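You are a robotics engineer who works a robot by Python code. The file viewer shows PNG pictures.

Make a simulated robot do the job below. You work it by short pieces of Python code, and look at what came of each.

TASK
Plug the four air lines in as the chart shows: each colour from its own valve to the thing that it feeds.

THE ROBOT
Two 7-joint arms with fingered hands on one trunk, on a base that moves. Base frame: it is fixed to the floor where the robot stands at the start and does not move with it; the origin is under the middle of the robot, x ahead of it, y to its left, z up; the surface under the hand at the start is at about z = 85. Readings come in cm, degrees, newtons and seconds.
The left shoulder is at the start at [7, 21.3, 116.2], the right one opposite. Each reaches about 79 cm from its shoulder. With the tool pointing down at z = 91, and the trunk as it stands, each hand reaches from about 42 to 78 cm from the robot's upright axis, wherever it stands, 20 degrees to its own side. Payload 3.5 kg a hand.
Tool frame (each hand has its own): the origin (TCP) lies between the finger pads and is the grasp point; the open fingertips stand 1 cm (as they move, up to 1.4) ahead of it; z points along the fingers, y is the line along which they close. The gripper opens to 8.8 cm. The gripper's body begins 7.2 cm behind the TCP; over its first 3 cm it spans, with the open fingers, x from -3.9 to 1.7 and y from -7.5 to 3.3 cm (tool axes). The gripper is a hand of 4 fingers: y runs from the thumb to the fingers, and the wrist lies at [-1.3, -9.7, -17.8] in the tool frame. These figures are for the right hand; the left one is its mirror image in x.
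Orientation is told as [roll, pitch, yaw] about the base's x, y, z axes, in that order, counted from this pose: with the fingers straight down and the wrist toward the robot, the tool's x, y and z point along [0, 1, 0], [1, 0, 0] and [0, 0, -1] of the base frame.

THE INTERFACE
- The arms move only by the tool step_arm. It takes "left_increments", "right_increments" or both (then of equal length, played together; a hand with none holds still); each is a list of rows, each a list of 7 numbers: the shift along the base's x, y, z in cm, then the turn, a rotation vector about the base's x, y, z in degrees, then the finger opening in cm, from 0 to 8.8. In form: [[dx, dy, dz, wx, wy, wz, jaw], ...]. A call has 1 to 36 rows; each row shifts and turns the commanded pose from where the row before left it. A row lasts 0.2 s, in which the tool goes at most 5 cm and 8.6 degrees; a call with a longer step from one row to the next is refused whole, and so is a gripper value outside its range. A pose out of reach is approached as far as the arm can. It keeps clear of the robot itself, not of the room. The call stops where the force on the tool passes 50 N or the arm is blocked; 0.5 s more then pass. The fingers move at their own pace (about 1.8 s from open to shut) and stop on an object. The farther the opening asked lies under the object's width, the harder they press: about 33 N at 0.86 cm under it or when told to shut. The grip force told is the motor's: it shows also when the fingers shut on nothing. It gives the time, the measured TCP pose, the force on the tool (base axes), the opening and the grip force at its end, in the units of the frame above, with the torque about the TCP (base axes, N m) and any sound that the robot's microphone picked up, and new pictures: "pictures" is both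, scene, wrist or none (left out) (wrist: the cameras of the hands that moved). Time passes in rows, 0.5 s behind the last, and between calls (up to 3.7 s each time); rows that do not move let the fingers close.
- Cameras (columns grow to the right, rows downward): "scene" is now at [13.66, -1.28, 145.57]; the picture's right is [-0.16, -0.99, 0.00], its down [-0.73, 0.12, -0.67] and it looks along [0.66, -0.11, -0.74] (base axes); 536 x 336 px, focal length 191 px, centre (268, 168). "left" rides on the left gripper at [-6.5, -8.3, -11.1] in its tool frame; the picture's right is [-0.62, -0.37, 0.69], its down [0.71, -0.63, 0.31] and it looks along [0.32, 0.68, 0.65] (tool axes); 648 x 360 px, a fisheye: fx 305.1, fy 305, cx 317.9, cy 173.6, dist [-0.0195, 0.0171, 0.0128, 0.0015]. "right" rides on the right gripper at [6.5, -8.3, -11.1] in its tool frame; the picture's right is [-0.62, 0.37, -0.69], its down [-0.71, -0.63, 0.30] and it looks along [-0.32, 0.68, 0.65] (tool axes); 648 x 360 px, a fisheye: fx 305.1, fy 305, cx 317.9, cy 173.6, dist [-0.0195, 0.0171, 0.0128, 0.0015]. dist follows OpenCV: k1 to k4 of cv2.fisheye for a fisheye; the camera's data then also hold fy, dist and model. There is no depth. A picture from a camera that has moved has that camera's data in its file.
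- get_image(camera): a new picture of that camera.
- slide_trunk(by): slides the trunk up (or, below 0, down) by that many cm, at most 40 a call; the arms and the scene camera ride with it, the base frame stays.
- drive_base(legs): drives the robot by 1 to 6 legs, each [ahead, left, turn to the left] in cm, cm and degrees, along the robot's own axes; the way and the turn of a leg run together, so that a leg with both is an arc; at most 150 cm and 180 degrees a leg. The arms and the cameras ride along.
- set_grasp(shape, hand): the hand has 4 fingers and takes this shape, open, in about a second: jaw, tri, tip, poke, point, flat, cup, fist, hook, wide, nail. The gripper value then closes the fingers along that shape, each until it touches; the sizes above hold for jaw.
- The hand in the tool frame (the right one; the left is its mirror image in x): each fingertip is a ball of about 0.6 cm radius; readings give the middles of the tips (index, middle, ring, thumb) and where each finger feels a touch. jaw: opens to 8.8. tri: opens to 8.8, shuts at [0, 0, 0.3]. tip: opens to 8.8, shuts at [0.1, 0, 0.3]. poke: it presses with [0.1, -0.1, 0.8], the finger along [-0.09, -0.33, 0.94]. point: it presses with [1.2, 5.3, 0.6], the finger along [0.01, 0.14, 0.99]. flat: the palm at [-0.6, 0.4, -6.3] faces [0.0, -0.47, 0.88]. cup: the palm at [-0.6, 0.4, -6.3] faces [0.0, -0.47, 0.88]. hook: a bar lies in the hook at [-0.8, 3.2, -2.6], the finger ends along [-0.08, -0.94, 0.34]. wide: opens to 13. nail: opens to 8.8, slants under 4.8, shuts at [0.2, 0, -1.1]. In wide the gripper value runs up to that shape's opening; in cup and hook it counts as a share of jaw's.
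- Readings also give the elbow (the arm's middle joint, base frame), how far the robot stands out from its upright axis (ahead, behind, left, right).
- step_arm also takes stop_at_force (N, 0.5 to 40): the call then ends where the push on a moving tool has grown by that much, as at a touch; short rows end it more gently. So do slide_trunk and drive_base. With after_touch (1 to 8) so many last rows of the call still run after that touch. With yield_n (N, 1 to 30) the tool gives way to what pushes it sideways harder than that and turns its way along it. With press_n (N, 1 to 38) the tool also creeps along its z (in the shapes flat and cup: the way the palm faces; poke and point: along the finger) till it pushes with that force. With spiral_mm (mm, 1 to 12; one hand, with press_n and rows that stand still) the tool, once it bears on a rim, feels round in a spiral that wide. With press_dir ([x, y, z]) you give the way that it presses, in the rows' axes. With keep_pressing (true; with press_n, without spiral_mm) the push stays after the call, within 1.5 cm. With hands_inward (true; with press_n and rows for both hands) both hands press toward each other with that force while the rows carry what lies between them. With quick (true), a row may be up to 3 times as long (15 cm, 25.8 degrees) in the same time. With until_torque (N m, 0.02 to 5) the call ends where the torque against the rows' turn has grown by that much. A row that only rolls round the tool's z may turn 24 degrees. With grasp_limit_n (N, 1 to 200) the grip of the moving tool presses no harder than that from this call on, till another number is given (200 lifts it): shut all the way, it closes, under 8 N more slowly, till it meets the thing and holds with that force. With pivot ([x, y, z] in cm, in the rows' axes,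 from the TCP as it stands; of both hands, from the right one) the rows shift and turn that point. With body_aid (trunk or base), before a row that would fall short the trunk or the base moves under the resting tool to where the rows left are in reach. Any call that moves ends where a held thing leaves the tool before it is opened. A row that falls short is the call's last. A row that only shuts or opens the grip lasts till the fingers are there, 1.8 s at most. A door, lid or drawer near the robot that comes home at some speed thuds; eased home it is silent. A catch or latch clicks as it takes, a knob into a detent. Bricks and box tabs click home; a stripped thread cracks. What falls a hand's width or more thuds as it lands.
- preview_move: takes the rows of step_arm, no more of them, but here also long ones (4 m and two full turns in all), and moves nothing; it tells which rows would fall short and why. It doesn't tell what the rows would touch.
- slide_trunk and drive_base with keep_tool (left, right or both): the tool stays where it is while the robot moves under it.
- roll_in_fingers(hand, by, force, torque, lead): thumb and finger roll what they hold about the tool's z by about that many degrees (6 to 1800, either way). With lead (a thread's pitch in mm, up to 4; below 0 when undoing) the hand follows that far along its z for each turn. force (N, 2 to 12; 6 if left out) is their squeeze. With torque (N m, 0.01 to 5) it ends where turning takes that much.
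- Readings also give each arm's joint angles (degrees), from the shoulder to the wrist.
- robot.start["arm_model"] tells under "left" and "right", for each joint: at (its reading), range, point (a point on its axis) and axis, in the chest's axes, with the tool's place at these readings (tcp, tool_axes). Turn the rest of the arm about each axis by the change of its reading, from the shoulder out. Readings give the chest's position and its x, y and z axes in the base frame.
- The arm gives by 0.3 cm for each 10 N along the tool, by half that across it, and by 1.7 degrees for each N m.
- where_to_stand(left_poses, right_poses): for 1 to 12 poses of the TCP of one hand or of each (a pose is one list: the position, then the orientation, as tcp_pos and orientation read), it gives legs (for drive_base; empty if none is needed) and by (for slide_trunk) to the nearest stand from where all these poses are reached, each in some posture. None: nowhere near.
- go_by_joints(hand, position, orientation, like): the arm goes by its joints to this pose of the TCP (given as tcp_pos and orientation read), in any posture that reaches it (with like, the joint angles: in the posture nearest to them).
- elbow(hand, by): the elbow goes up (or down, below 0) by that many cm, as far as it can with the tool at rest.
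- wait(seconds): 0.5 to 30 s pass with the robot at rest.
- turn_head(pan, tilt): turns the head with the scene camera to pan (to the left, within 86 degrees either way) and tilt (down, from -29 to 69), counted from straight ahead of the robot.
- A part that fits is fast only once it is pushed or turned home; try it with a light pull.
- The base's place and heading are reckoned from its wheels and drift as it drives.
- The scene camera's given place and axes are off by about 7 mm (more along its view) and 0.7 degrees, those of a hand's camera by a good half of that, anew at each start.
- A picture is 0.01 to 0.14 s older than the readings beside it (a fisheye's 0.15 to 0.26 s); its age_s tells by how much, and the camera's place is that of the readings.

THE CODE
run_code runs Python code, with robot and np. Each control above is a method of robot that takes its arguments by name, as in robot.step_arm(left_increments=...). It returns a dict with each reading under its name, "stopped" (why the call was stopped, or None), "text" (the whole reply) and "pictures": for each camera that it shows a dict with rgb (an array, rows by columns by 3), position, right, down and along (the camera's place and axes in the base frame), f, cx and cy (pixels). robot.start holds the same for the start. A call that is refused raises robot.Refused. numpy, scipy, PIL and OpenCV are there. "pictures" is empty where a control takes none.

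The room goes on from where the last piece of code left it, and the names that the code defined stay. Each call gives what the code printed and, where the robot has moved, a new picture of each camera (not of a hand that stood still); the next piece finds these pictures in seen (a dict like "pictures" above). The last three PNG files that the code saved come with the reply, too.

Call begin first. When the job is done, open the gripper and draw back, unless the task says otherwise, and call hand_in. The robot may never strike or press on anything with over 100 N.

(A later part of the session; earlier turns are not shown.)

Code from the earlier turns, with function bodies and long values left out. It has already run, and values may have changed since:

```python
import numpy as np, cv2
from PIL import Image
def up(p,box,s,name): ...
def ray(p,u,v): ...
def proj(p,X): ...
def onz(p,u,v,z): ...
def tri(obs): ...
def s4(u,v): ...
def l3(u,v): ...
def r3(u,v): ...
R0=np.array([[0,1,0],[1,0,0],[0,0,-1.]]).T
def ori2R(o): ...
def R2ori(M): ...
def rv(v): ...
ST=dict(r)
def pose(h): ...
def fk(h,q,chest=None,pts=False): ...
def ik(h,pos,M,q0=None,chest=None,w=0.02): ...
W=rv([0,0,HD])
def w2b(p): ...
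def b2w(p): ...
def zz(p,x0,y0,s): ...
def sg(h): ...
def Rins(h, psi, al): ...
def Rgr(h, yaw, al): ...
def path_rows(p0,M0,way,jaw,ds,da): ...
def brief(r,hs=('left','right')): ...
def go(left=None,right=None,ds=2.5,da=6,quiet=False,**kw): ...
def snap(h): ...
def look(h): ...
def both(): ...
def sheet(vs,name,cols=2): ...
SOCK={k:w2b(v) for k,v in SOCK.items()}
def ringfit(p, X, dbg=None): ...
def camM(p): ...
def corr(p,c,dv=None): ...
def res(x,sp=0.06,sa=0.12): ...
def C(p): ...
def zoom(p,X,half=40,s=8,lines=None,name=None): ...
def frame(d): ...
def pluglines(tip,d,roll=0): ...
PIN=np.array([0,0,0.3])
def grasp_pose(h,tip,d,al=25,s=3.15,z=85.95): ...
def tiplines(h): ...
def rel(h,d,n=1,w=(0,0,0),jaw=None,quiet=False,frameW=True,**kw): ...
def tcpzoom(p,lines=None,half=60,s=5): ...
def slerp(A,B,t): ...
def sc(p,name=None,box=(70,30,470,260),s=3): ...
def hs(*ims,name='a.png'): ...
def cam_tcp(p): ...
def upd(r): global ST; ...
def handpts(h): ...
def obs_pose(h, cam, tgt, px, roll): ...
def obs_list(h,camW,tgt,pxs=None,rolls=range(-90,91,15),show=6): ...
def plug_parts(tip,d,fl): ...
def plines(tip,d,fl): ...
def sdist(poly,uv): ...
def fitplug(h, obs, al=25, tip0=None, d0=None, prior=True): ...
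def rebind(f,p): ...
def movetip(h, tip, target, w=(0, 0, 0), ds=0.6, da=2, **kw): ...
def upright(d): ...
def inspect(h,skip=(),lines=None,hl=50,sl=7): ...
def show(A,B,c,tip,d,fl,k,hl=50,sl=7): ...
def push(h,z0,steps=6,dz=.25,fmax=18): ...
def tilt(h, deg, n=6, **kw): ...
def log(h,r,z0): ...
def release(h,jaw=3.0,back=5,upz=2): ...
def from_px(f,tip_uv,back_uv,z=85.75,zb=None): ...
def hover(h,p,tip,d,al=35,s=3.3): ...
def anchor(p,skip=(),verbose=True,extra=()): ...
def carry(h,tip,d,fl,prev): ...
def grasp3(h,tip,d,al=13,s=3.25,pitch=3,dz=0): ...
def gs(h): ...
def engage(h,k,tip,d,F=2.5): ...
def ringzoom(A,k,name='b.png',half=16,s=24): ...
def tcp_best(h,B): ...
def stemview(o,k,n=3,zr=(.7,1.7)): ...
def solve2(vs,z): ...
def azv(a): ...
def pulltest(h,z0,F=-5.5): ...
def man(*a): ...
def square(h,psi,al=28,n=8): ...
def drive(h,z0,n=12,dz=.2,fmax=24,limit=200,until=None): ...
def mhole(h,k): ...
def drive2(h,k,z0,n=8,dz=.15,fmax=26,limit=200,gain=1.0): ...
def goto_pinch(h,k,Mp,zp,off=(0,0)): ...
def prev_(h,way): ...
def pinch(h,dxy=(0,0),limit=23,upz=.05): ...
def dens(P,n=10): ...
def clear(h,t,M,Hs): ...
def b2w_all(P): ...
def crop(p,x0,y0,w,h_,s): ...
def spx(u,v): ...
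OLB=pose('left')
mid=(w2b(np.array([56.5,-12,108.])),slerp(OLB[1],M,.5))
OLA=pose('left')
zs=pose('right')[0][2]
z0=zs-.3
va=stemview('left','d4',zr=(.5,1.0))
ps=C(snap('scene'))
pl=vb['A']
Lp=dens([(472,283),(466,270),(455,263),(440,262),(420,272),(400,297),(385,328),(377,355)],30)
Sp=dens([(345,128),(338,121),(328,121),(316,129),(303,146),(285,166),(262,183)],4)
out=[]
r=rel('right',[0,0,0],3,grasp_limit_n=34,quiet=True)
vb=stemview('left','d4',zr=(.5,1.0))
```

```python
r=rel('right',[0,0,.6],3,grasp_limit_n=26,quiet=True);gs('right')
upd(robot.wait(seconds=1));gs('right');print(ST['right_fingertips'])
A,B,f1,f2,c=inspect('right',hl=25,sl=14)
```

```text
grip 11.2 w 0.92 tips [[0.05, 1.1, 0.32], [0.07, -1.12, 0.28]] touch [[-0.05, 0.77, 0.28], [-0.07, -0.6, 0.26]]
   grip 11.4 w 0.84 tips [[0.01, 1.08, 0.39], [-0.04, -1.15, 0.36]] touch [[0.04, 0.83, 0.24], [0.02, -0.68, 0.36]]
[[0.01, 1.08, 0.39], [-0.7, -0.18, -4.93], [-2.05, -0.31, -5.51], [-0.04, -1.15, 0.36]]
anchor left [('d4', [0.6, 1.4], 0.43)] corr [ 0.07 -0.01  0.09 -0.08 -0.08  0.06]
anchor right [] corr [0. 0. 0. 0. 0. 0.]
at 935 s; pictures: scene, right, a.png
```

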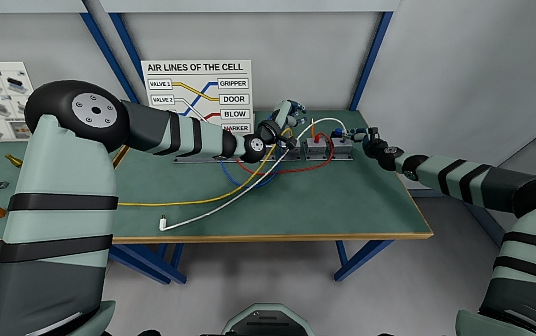

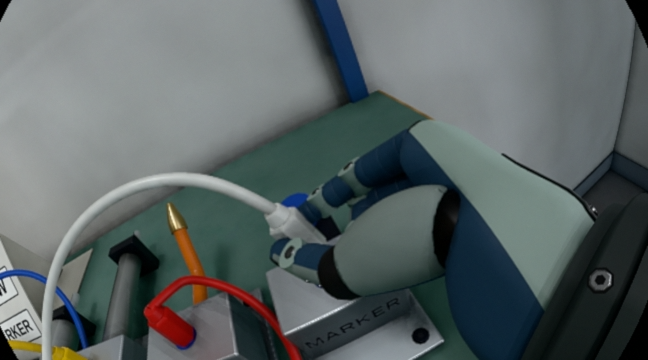

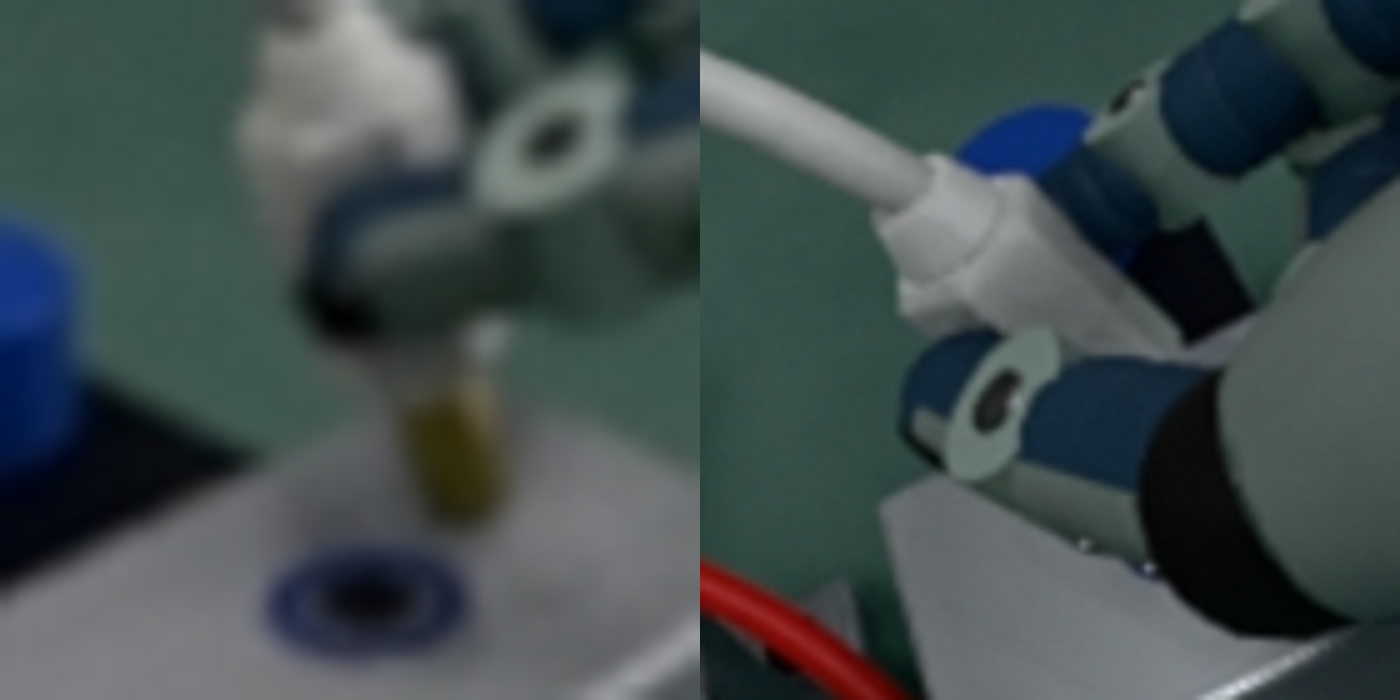

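```python
Mg=Rgr('right',16,36)
t0,M0=pose('right')
way0=[(t0+[0,0,1.5],M0),(w2b(np.array([62.5,-32.5,95.5])),M0)]
pts=[(61.5,-35.5,92.5),(61,-38.5,90.3),(60.5,-41.5,88.8),(60,-43.3,87.6)]
way=[(w2b(np.array(q)),slerp(M0,Mg,min(1,(i+1)/4))) for i,q in enumerate(pts)]
pv=prev_('right',way0+way);print(pv)
ims=[]
if pv.startswith('every'):
  r=go(right=way0,ds=1,da=4,stop_at_force=5,quiet=True);gs('right')
  for w_ in way:
    r=go(right=w_,ds=1,da=4,stop_at_force=5,quiet=True);gs('right')
    p=snap('right');ims.append(tcpzoom(p)[0])
    if r['stopped']: print(r['stopped']);break
  hs(*[cv2.resize(i,(400,400)) for i in ims])
Image.fromarray(snap('scene')['rgb'][70:260,90:470]).resize((1520,760),Image.BICUBIC).save('s.png')
```

```text
every row is in reach
   grip 11.7 w 0.84 tips [[0.01, 1.08, 0.39], [-0.04, -1.15, 0.36]] touch [[-0.01, 0.8, 0.29], [-0.06, -0.69, 0.24]]
   grip 12.2 w 0.84 tips [[0.01, 1.08, 0.39], [-0.02, -1.05, 0.25]] touch [[0.02, 0.73, 0.3], [0.05, -0.76, 0.29]]
   grip 11.7 w 0.83 tips [[0.01, 1.08, 0.39], [0.07, -1.09, 0.33]] touch [[0.03, 0.83, 0.25], [0.04, -0.7, 0.23]]
   grip 11.7 w 0.83 tips [[0.01, 1.08, 0.39], [0.07, -1.09, 0.33]] touch [[0.02, 0.85, 0.34], [0.12, -0.72, 0.31]]
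   grip 11.4 w 0.91 tips [[0.09, 1.09, 0.31], [0.16, -1.11, 0.31]] touch [[0.07, 0.85, 0.27], [0.21, -0.7, 0.31]]
at 948 s; pictures: scene, right, a.png, s.png
```

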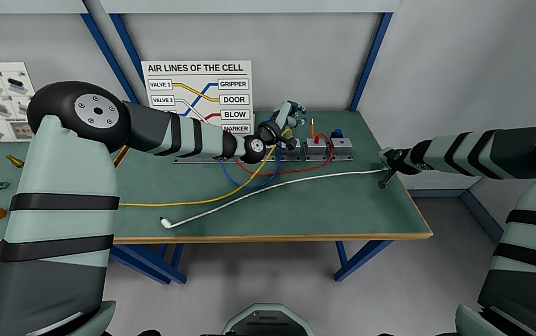

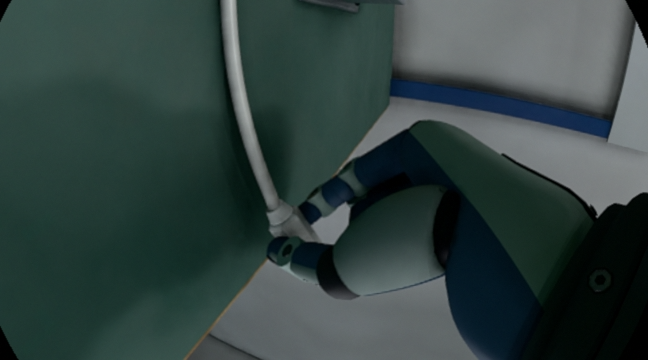

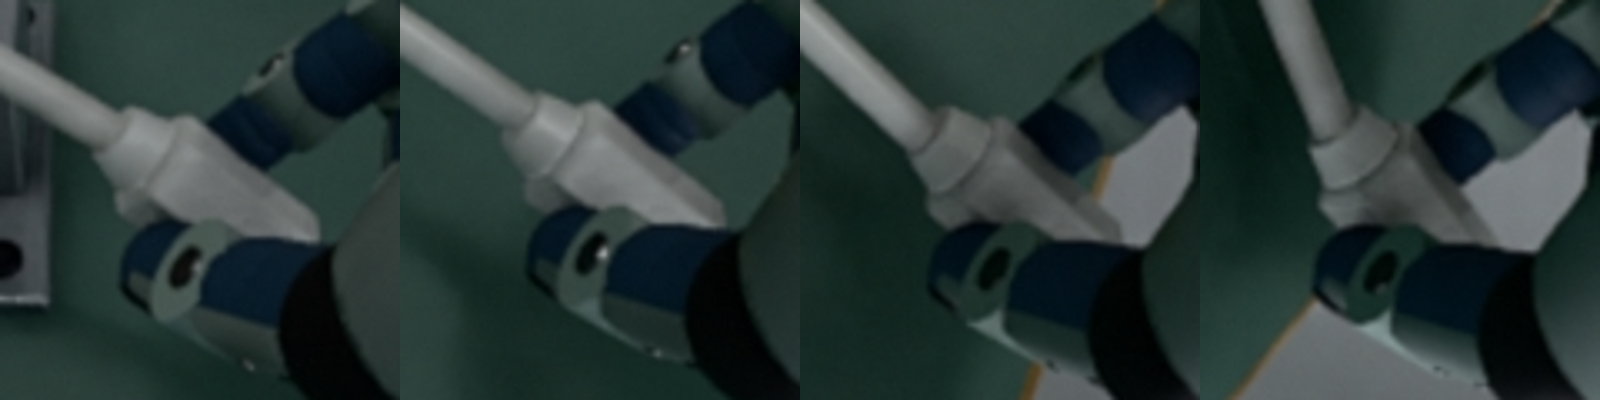

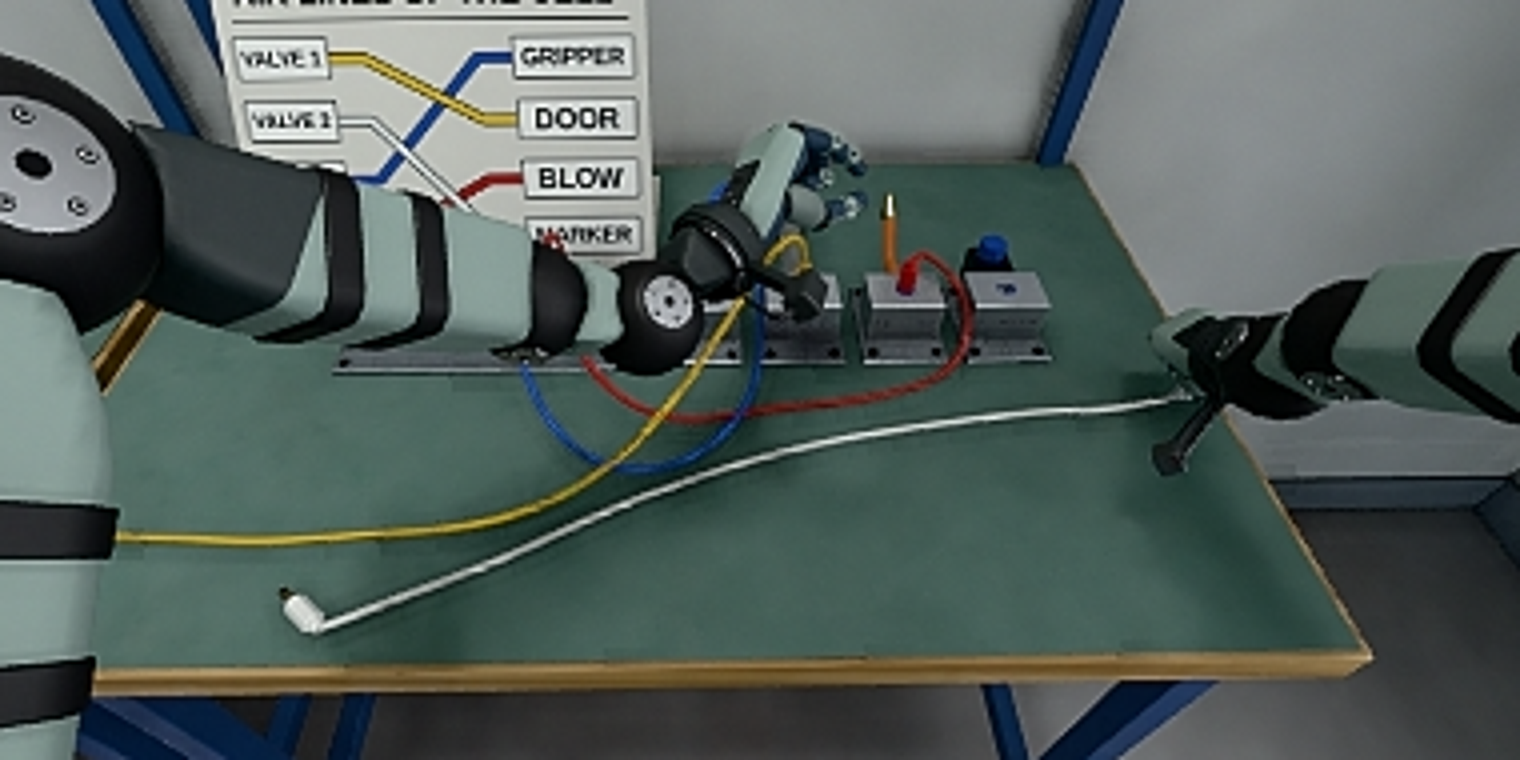

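```python
r=rel('right',[0,0,0],2,grasp_limit_n=14,quiet=True);gs('right')
r=rel('right',[0,0,-2.0],16,stop_at_force=2.5);gs('right')
i1=tcpzoom(look('right'))[0]
hs(i1)
```

```text
grip 7.3 w 0.99 tips [[0.09, 1.09, 0.31], [0.08, -1.12, 0.37]] touch [[0.02, 0.82, 0.29], [0.09, -0.68, 0.34]]
  right W [ 59.92 -43.39  86.18] ori [-36.0, -0.1, 6.8] F [-0.6, -1.7, 1.5] M [-0.03, 0.07, 0.0] w 1.0 g 7.9
  STOPPED stopped in row 14 (right hand): the force on the tool changed by as much as was asked; the commanded pose now lies on the row's line, as far along as the tool got
   right_touch [[0.03, 0.8, 0.36], None, None, [-0.02, -0.71, 0.3]]
   grip 7.9 w 1.0 tips [[-0.03, 1.27, 0.3], [0.08, -1.09, 0.13]] touch [[0.03, 0.8, 0.36], [-0.02, -0.71, 0.3]]
at 956 s; pictures: scene, right, a.png
```

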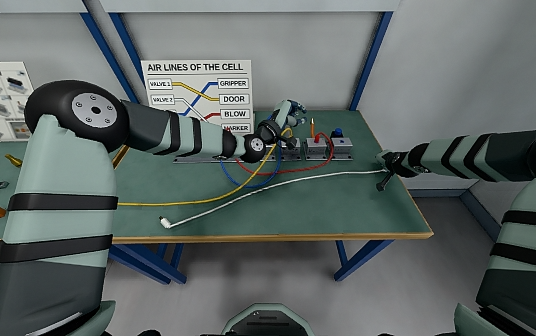

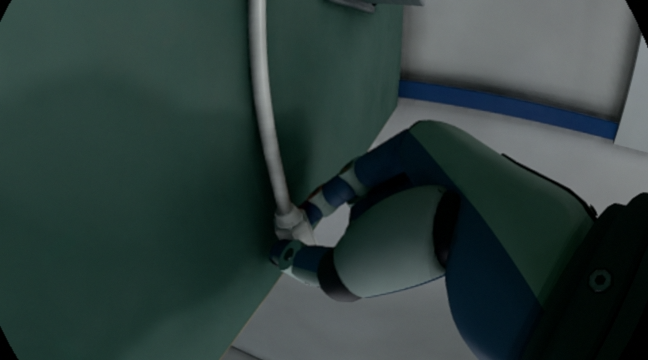

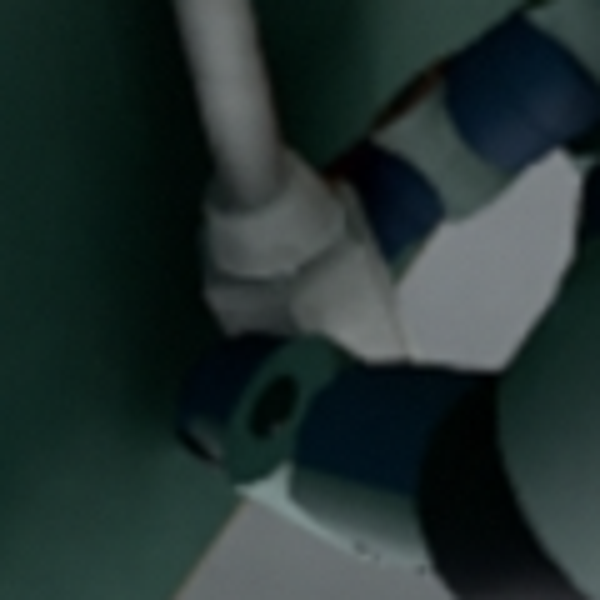

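```python
r=rel('right',[0,0,1.4],5,quiet=True);gs('right')
r=rel('right',[0,0,0],3,grasp_limit_n=19,quiet=True);gs('right')
r=rel('right',[0,0,0],3,grasp_limit_n=23,quiet=True);gs('right')
def Mtp(h,yaw,al,th,ph):
    s=sg(h); return W@rv([0,0,yaw])@rv([s*th,0,0])@rv([0,-ph,0])@rv([-s*al,0,0])@R0
print(np.abs(Mtp('right',10,36,90,65)-Rins('right',35,36)).max(), np.abs(Mtp('right',10,36,0,0)-Rgr('right',10,36)).max())
way=[]
for (x,y),th,ph in [((56,-49),0,0),((55.5,-48),18,28),((55,-46),42,52),((54.5,-43),66,63),((54,-39.5),86,65)]:
    M=Mtp('right',10,36,th,ph); low=(handpts('right')@M.T)[:,2].min(); z=max(87.6,86.8-low,86.5+3.3*np.sin(np.radians(th))+1) if th else 87.6
    way.append((w2b(np.array([x,y,z])),M)); q,e=ik('right',*way[-1]); print(th,ph,round(low,1),round(z,1),q.round(0),round(e,2))
print(prev_('right',way))
```

```text
grip 6.4 w 1.09 tips [[-0.04, 1.2, 0.31], [0.1, -1.13, 0.19]] touch [[0.05, 0.83, 0.28], [0.08, -0.7, 0.31]]
   grip 9.0 w 1.01 tips [[-0.04, 1.2, 0.31], [0.02, -1.06, 0.23]] touch [[-0.02, 0.75, 0.28], [0.01, -0.66, 0.34]]
   grip 10.4 w 0.93 tips [[0.24, 1.27, 0.32], [0.02, -1.06, 0.23]] touch [[0.26, 0.8, 0.23], [0.01, -0.68, 0.22]]
2.0124075451303235e-16 0.0
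0 0 -0.7 87.6 [131.  17. -23.  97.  -4.  18. -46.] 0.0
18 28 -1.3 88.5 [126.  20. -38. 102. -41.  40. -36.] 0.0
42 52 -1.8 89.7 [129.  33. -30. 107. -49.  50. -28.] 0.0
66 63 -1.1 90.5 [130.  23. -33. 113. -43.  52.  10.] 0.0
86 65 -0.5 90.8 [132.  19. -34. 116. -43.  44.  30.] 0.0
every row is in reach
at 959 s; pictures: scene, right
```

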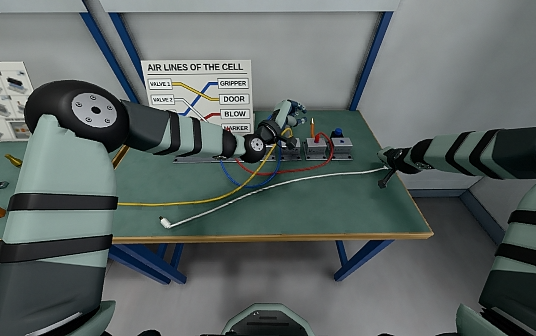

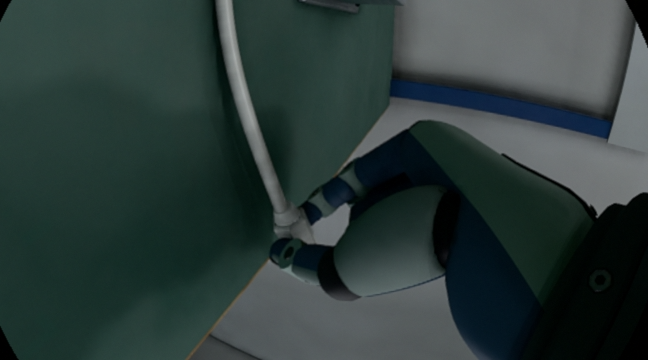

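```python
way=[(t+[0,0,(1.2 if i else 0)],M) for i,(t,M) in enumerate(way)]
ims=[]
for w_ in way:
    r=go(right=w_,ds=1,da=4,stop_at_force=5,quiet=True);gs('right')
    p=snap('right');ims.append(tcpzoom(p)[0])
    if r['stopped']: print(r['stopped']);break
hs(*[cv2.resize(i,(320,320)) for i in ims])
Image.fromarray(snap('scene')['rgb'][70:260,90:470]).resize((1520,760),Image.BICUBIC).save('s.png')
```

```text
grip 10.0 w 0.95 tips [[0.03, 1.07, 0.35], [0.16, -1.12, 0.33]] touch [[0.11, 0.79, 0.27], [0.11, -0.76, 0.31]]
   grip 10.9 w 0.95 tips [[0.03, 1.07, 0.35], [-0.12, -1.11, 0.31]] touch [[0.02, 0.74, 0.27], [-0.13, -0.7, 0.33]]
   grip 10.1 w 1.01 tips [[0.03, 1.07, 0.35], [0.1, -1.09, 0.14]] touch [[-0.02, 0.86, 0.37], [-0.03, -0.66, 0.35]]
   grip 11.0 w 1.01 tips [[0.03, 1.07, 0.35], [0.11, -1.11, 0.21]] touch [[-0.03, 0.8, 0.33], [0.02, -0.78, 0.33]]
   grip 9.9 w 0.98 tips [[0.03, 1.07, 0.35], [0.11, -1.11, 0.21]] touch [[0.0, 0.75, 0.27], [-0.02, -0.65, 0.27]]
at 972 s; pictures: scene, right, a.png, s.png
```

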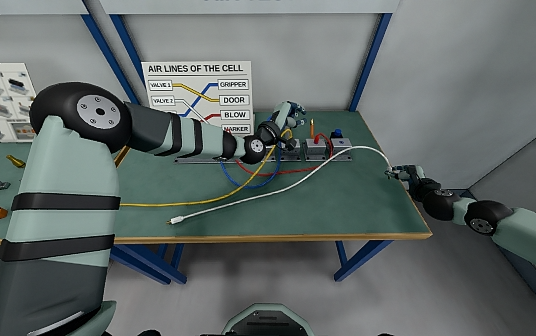

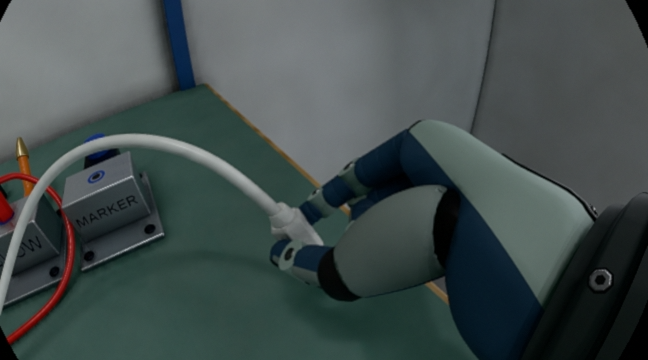

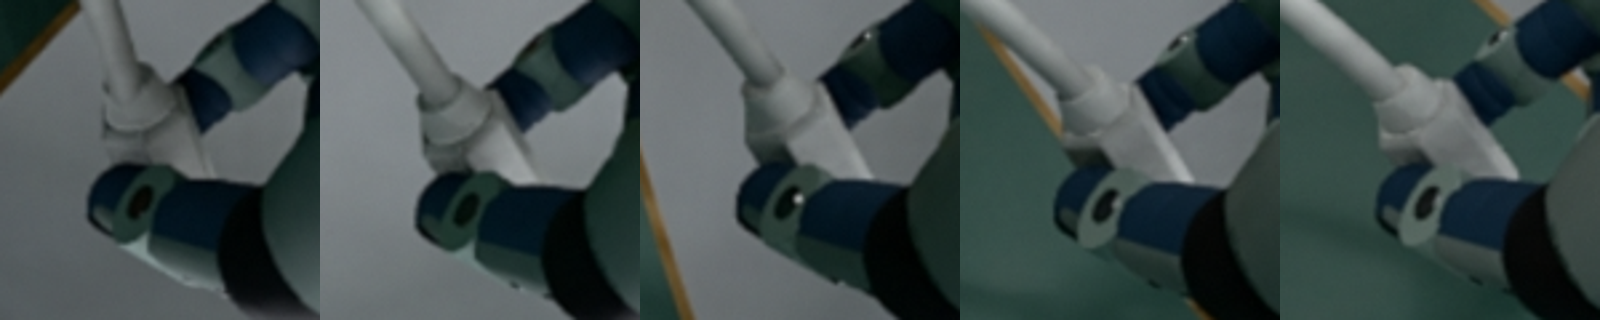

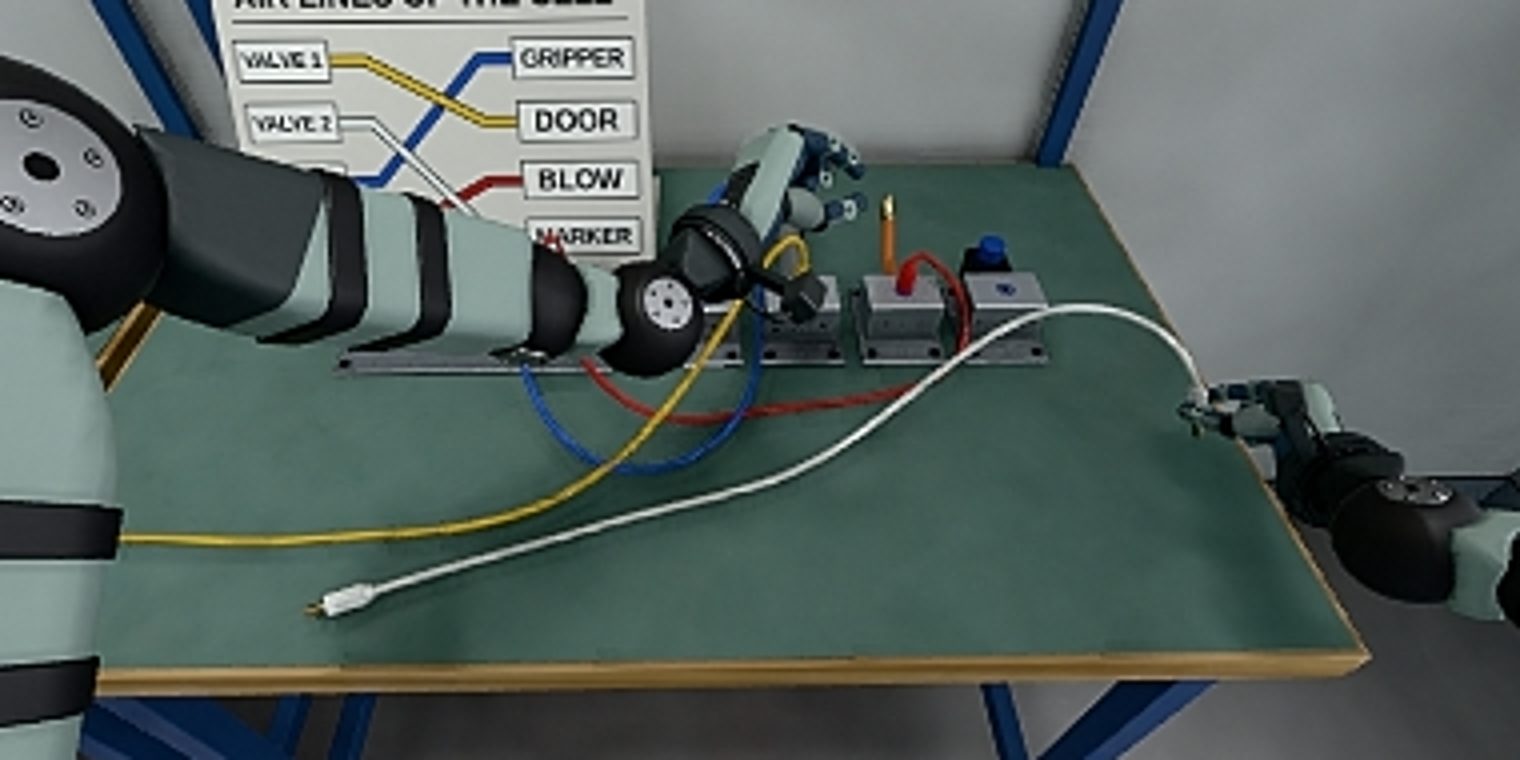

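```python
MiR=Rins('right',35,26)
way=[(w2b(np.array([54,-33,95.])),slerp(pose('right')[1],MiR,.3)),(w2b(np.array([62,-30,96.])),slerp(pose('right')[1],MiR,.6)),(SOCK['d4']+[0,0,5.0]-MiR@PIN,MiR)]
pv=prev_('right',way);print(pv)
ims=[]
if pv.startswith('every'):
  for w_ in way:
    r=go(right=w_,ds=1,da=3,stop_at_force=4,quiet=True);gs('right');ims.append(tcpzoom(snap('right'))[0])
  Image.fromarray(np.hstack([cv2.resize(i,(400,400)) for i in ims])).save('b.png')
  A,B,f1,f2,c=inspect('right',hl=25,sl=14)
```

```text
every row is in reach
   grip 10.9 w 0.98 tips [[0.03, 1.07, 0.35], [0.11, -1.11, 0.21]] touch [[0.01, 0.78, 0.31], [-0.01, -0.67, 0.31]]
   grip 10.4 w 0.98 tips [[0.03, 1.07, 0.35], [0.11, -1.11, 0.21]] touch [[0.03, 0.78, 0.27], [0.03, -0.67, 0.26]]
   grip 10.2 w 0.98 tips [[0.03, 1.07, 0.35], [-0.14, -1.08, 0.18]] touch [[0.06, 0.86, 0.3], [-0.09, -0.68, 0.32]]
anchor left [('d4', [0.4, 1.5], 0.45)] corr [ 0.06 -0.02  0.1  -0.1  -0.07  0.04]
anchor right [] corr [0. 0. 0. 0. 0. 0.]
at 984 s; pictures: scene, right, b.png, a.png
```

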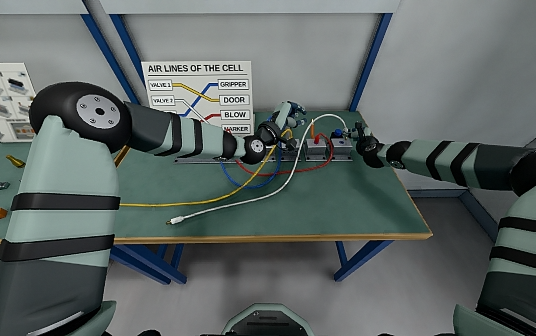

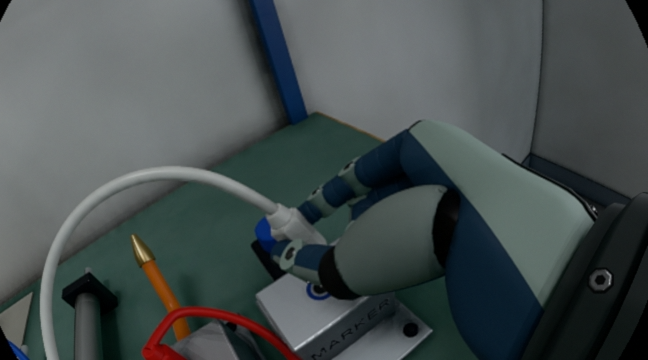

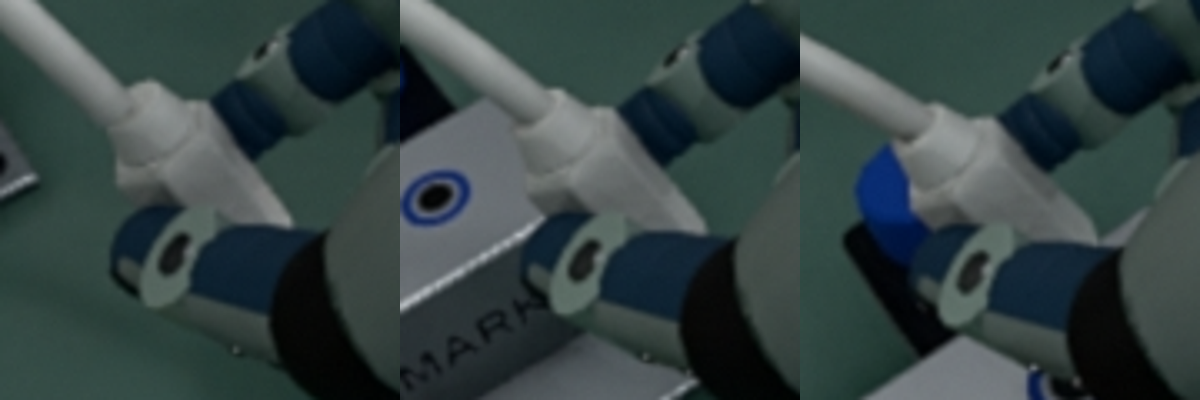

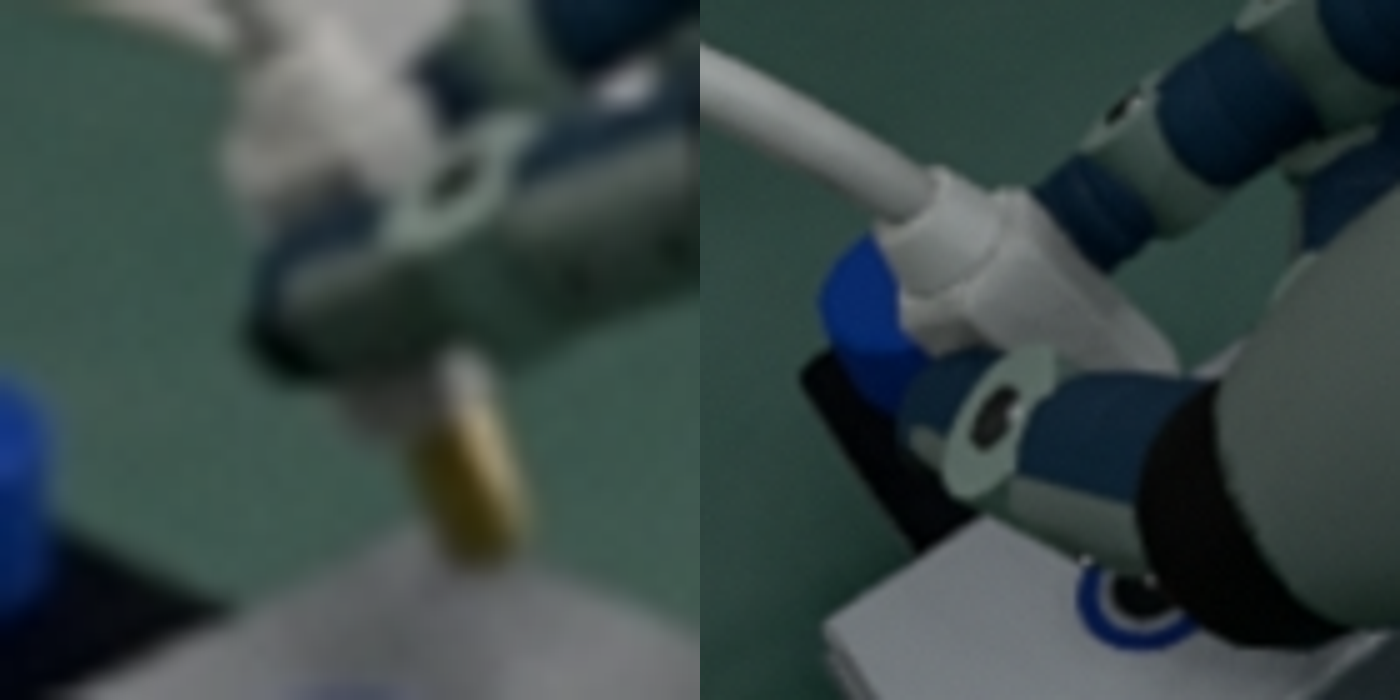

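```python
tip,d,fl=fitplug('right',[(f1,'tip',480,545),(f1,'hex',222,170),(f1,'hex',338,400),(f1,'stem',420,490),(f1,'stem',525,490),(f2,'hex',335,200),(f2,'hex',470,340),(f2,'hex',203,325),(f2,'col',212,198)],al=5)
show(A,B,c,tip,d,fl,'d4',hl=35,sl=10)
ps=C(snap('scene'))
Image.fromarray(crop(A,330,200,200,160,6)).save('l.png')
Image.fromarray(crop(ps,240,100,140,110,8)).save('s.png')
```

```text
tip W [ 69.43 -29.08  92.28] dir W [-0.3  -0.26 -0.92] tilt 23.3 | tool tip [-3.14  0.05  0.48] dir [-1.    0.04  0.06] sd [0.12 0.06 0.06 0.04 0.01]
  res [ 2.1  0.1 -0.4  1.4 -1.2 -1.3  0.5 -0.3 -0.4 -1.   0.6  0.1 -0.2  0.   0.7]
tip-socket W [-0.99 -0.78  2.08]
at 984 s; pictures: a.png, l.png, s.png
```

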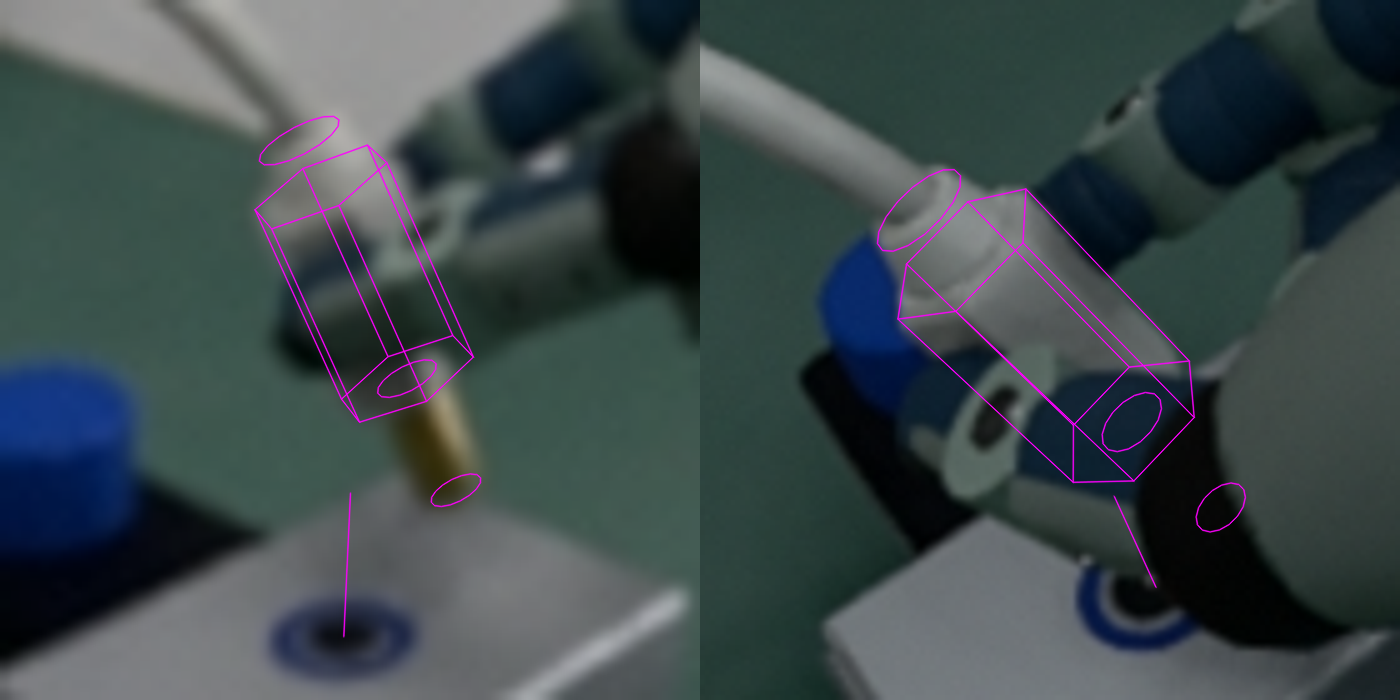

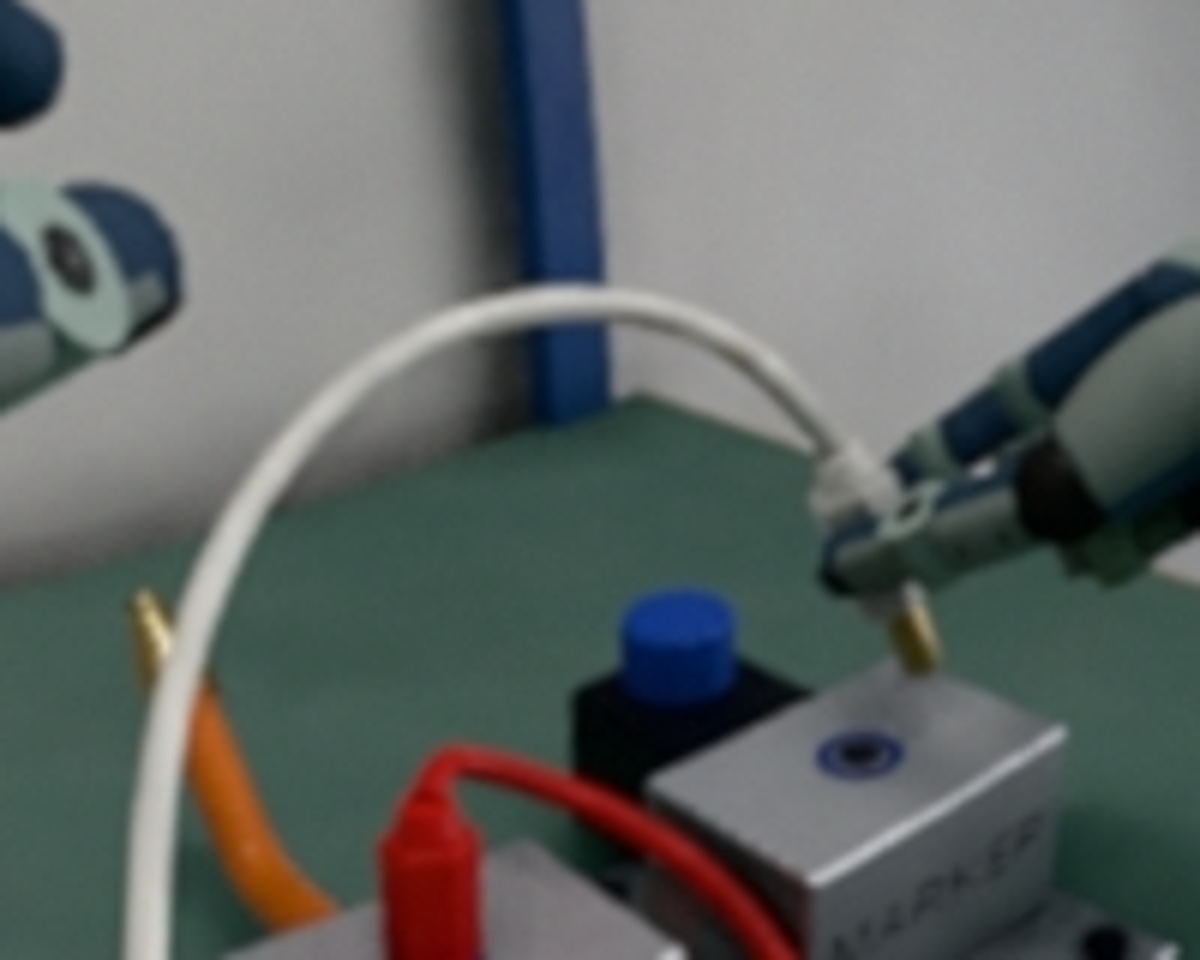

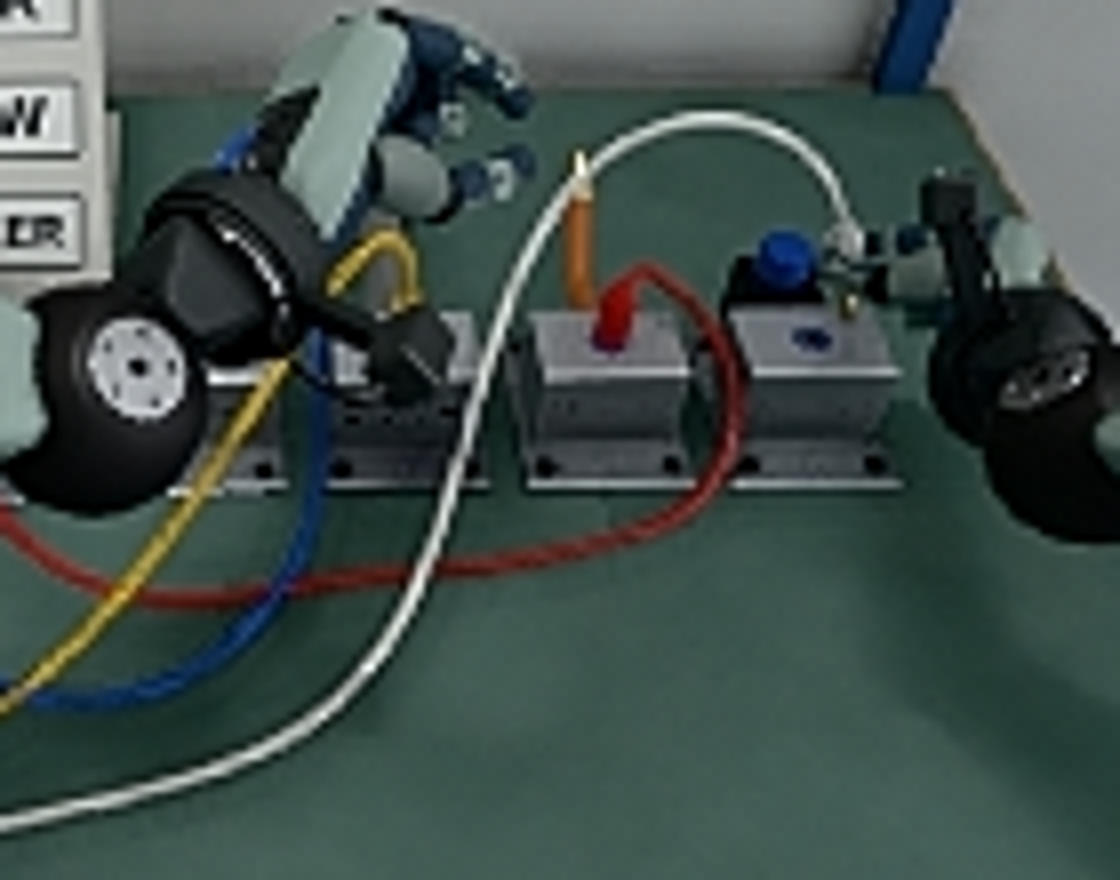

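```python
def about(h,w,d=(0,0,0),n=8,**kw):
    t,M=pose(h); return rel(h,d,n,w,pivot=[float(x) for x in M@PIN],**kw)
pv=prev_('right',[(pose('right')[0]+[0,0,.5],Rins('right',60,26)),(pose('right')[0]+[0,0,.5],Rins('right',60,5)),(pose('right')[0]+[0,0,-2.5],Rins('right',60,5))]);print(pv)
r=about('right',[0,0,30],d=(0,0,.5),n=12,stop_at_force=4);gs('right')
A,B,f1,f2,c=inspect('right',hl=25,sl=14)
ps=C(snap('scene'))
Image.fromarray(np.hstack([crop(A,330,200,200,160,4),crop(ps,240,100,140,107,6)[:640]])).save('s.png')
```

```text
every row is in reach
  right W [ 70.36 -28.54  95.73] ori [63.7, 0.1, -34.6] F [0.5, 0.3, 0.4] M [0.01, 0.03, -0.02] w 1.0 g 10.4
   right_touch [[0.06, 0.77, 0.3], None, None, [0.11, -0.73, 0.28]]
   grip 10.4 w 1.0 tips [[0.03, 1.07, 0.35], [0.15, -1.12, 0.14]] touch [[0.06, 0.77, 0.3], [0.11, -0.73, 0.28]]
anchor left [('d4', [0.5, 1.4], 0.46)] corr [ 0.06 -0.01  0.09 -0.09 -0.07  0.05]
anchor right [] corr [0. 0. 0. 0. 0. 0.]
at 988 s; pictures: scene, right, a.png, s.png
```

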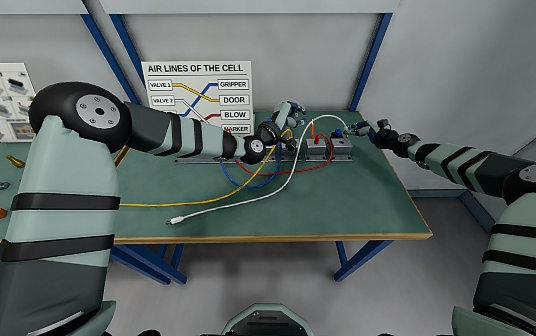

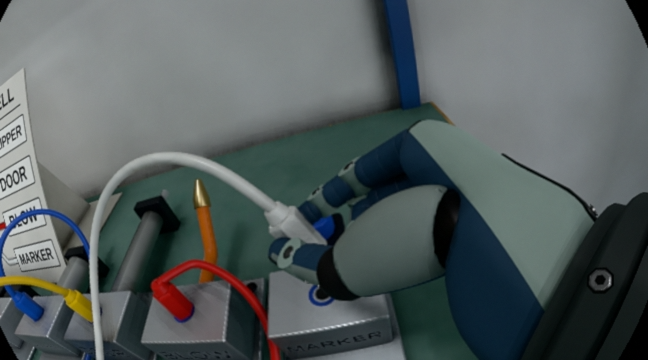

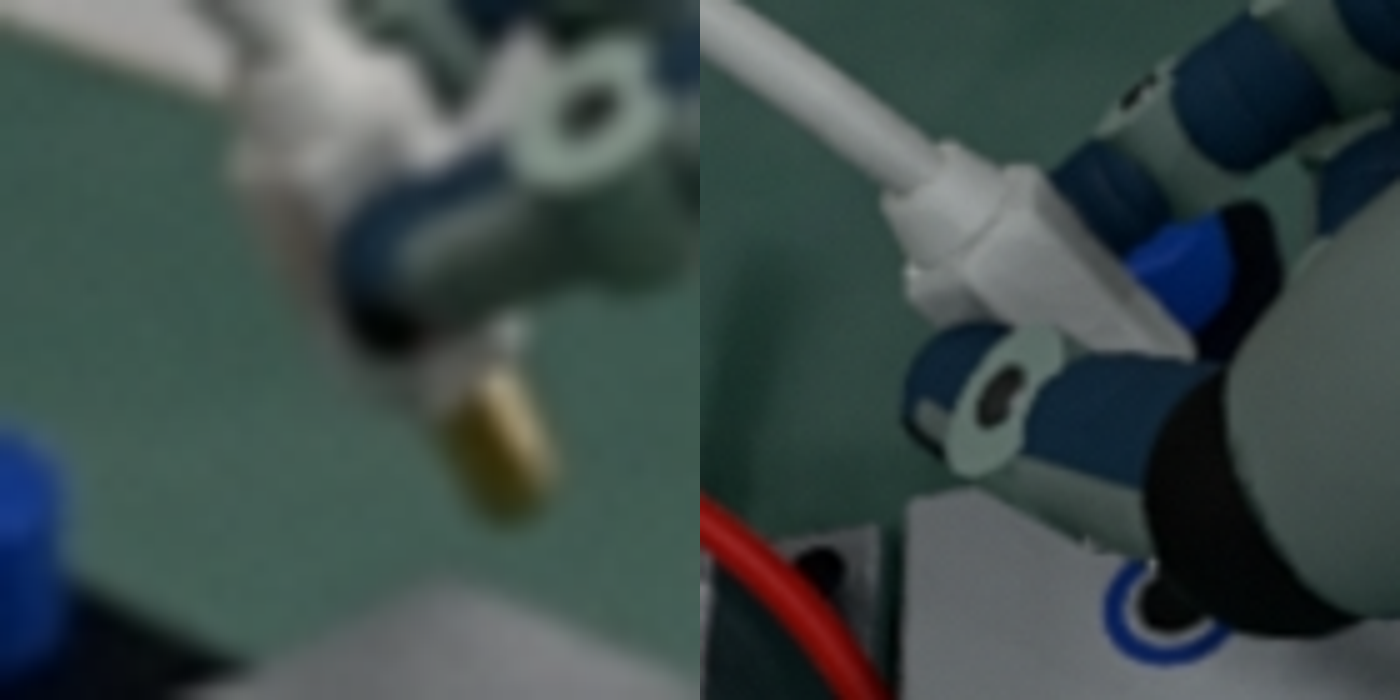

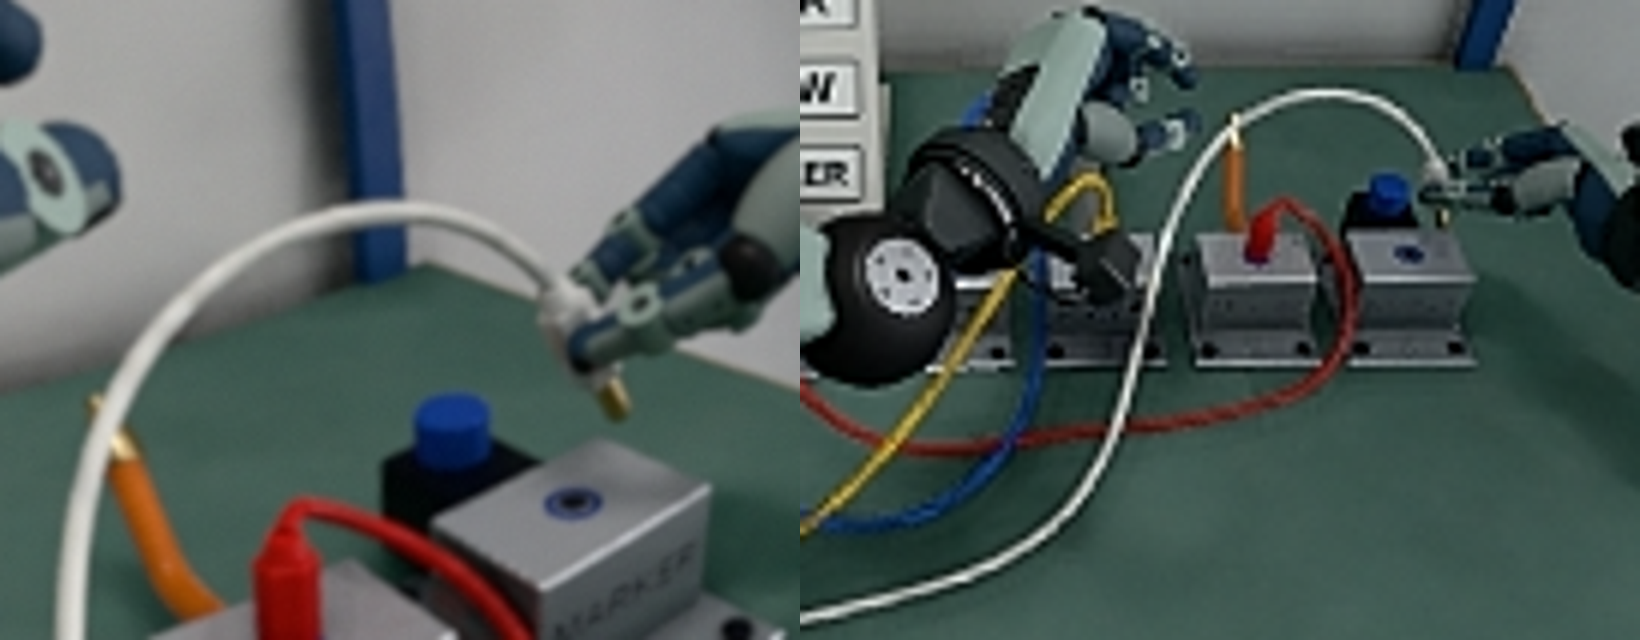

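```python
t0,M0=pose('right'); pin=t0+M0@PIN
ims=[tcpzoom(snap('right'))[0]]
for psi,al in [(50,19),(42,12),(42,5)]:
    M=Rins('right',psi,al); r=go(right=(pin-M@PIN,M),ds=1,da=3,stop_at_force=4,quiet=True);gs('right');ims.append(tcpzoom(snap('right'))[0])
    if r['stopped']: print(r['stopped']);break
Image.fromarray(np.hstack([cv2.resize(i,(400,400)) for i in ims])).save('b.png')
A,B,f1,f2,c=inspect('right',hl=25,sl=14)
ps=C(snap('scene'))
Image.fromarray(np.hstack([crop(A,330,200,200,160,4),crop(ps,240,100,140,107,6)[:640]])).save('s.png')
```

```text
grip 10.5 w 0.95 tips [[0.03, 1.07, 0.35], [-0.08, -1.11, 0.28]] touch [[0.1, 0.74, 0.21], [0.04, -0.71, 0.24]]
   grip 10.9 w 0.95 tips [[0.03, 1.07, 0.35], [-0.08, -1.11, 0.28]] touch [[-0.03, 0.76, 0.25], [-0.06, -0.73, 0.35]]
   grip 10.3 w 0.95 tips [[0.03, 1.07, 0.35], [0.1, -1.14, 0.26]] touch [[-0.04, 0.81, 0.27], [0.13, -0.7, 0.34]]
anchor left [('d4', [0.5, 1.5], 0.46)] corr [ 0.07 -0.02  0.09 -0.09 -0.08  0.05]
anchor right [] corr [0. 0. 0. 0. 0. 0.]
at 994 s; pictures: scene, right, b.png, a.png, s.png
```

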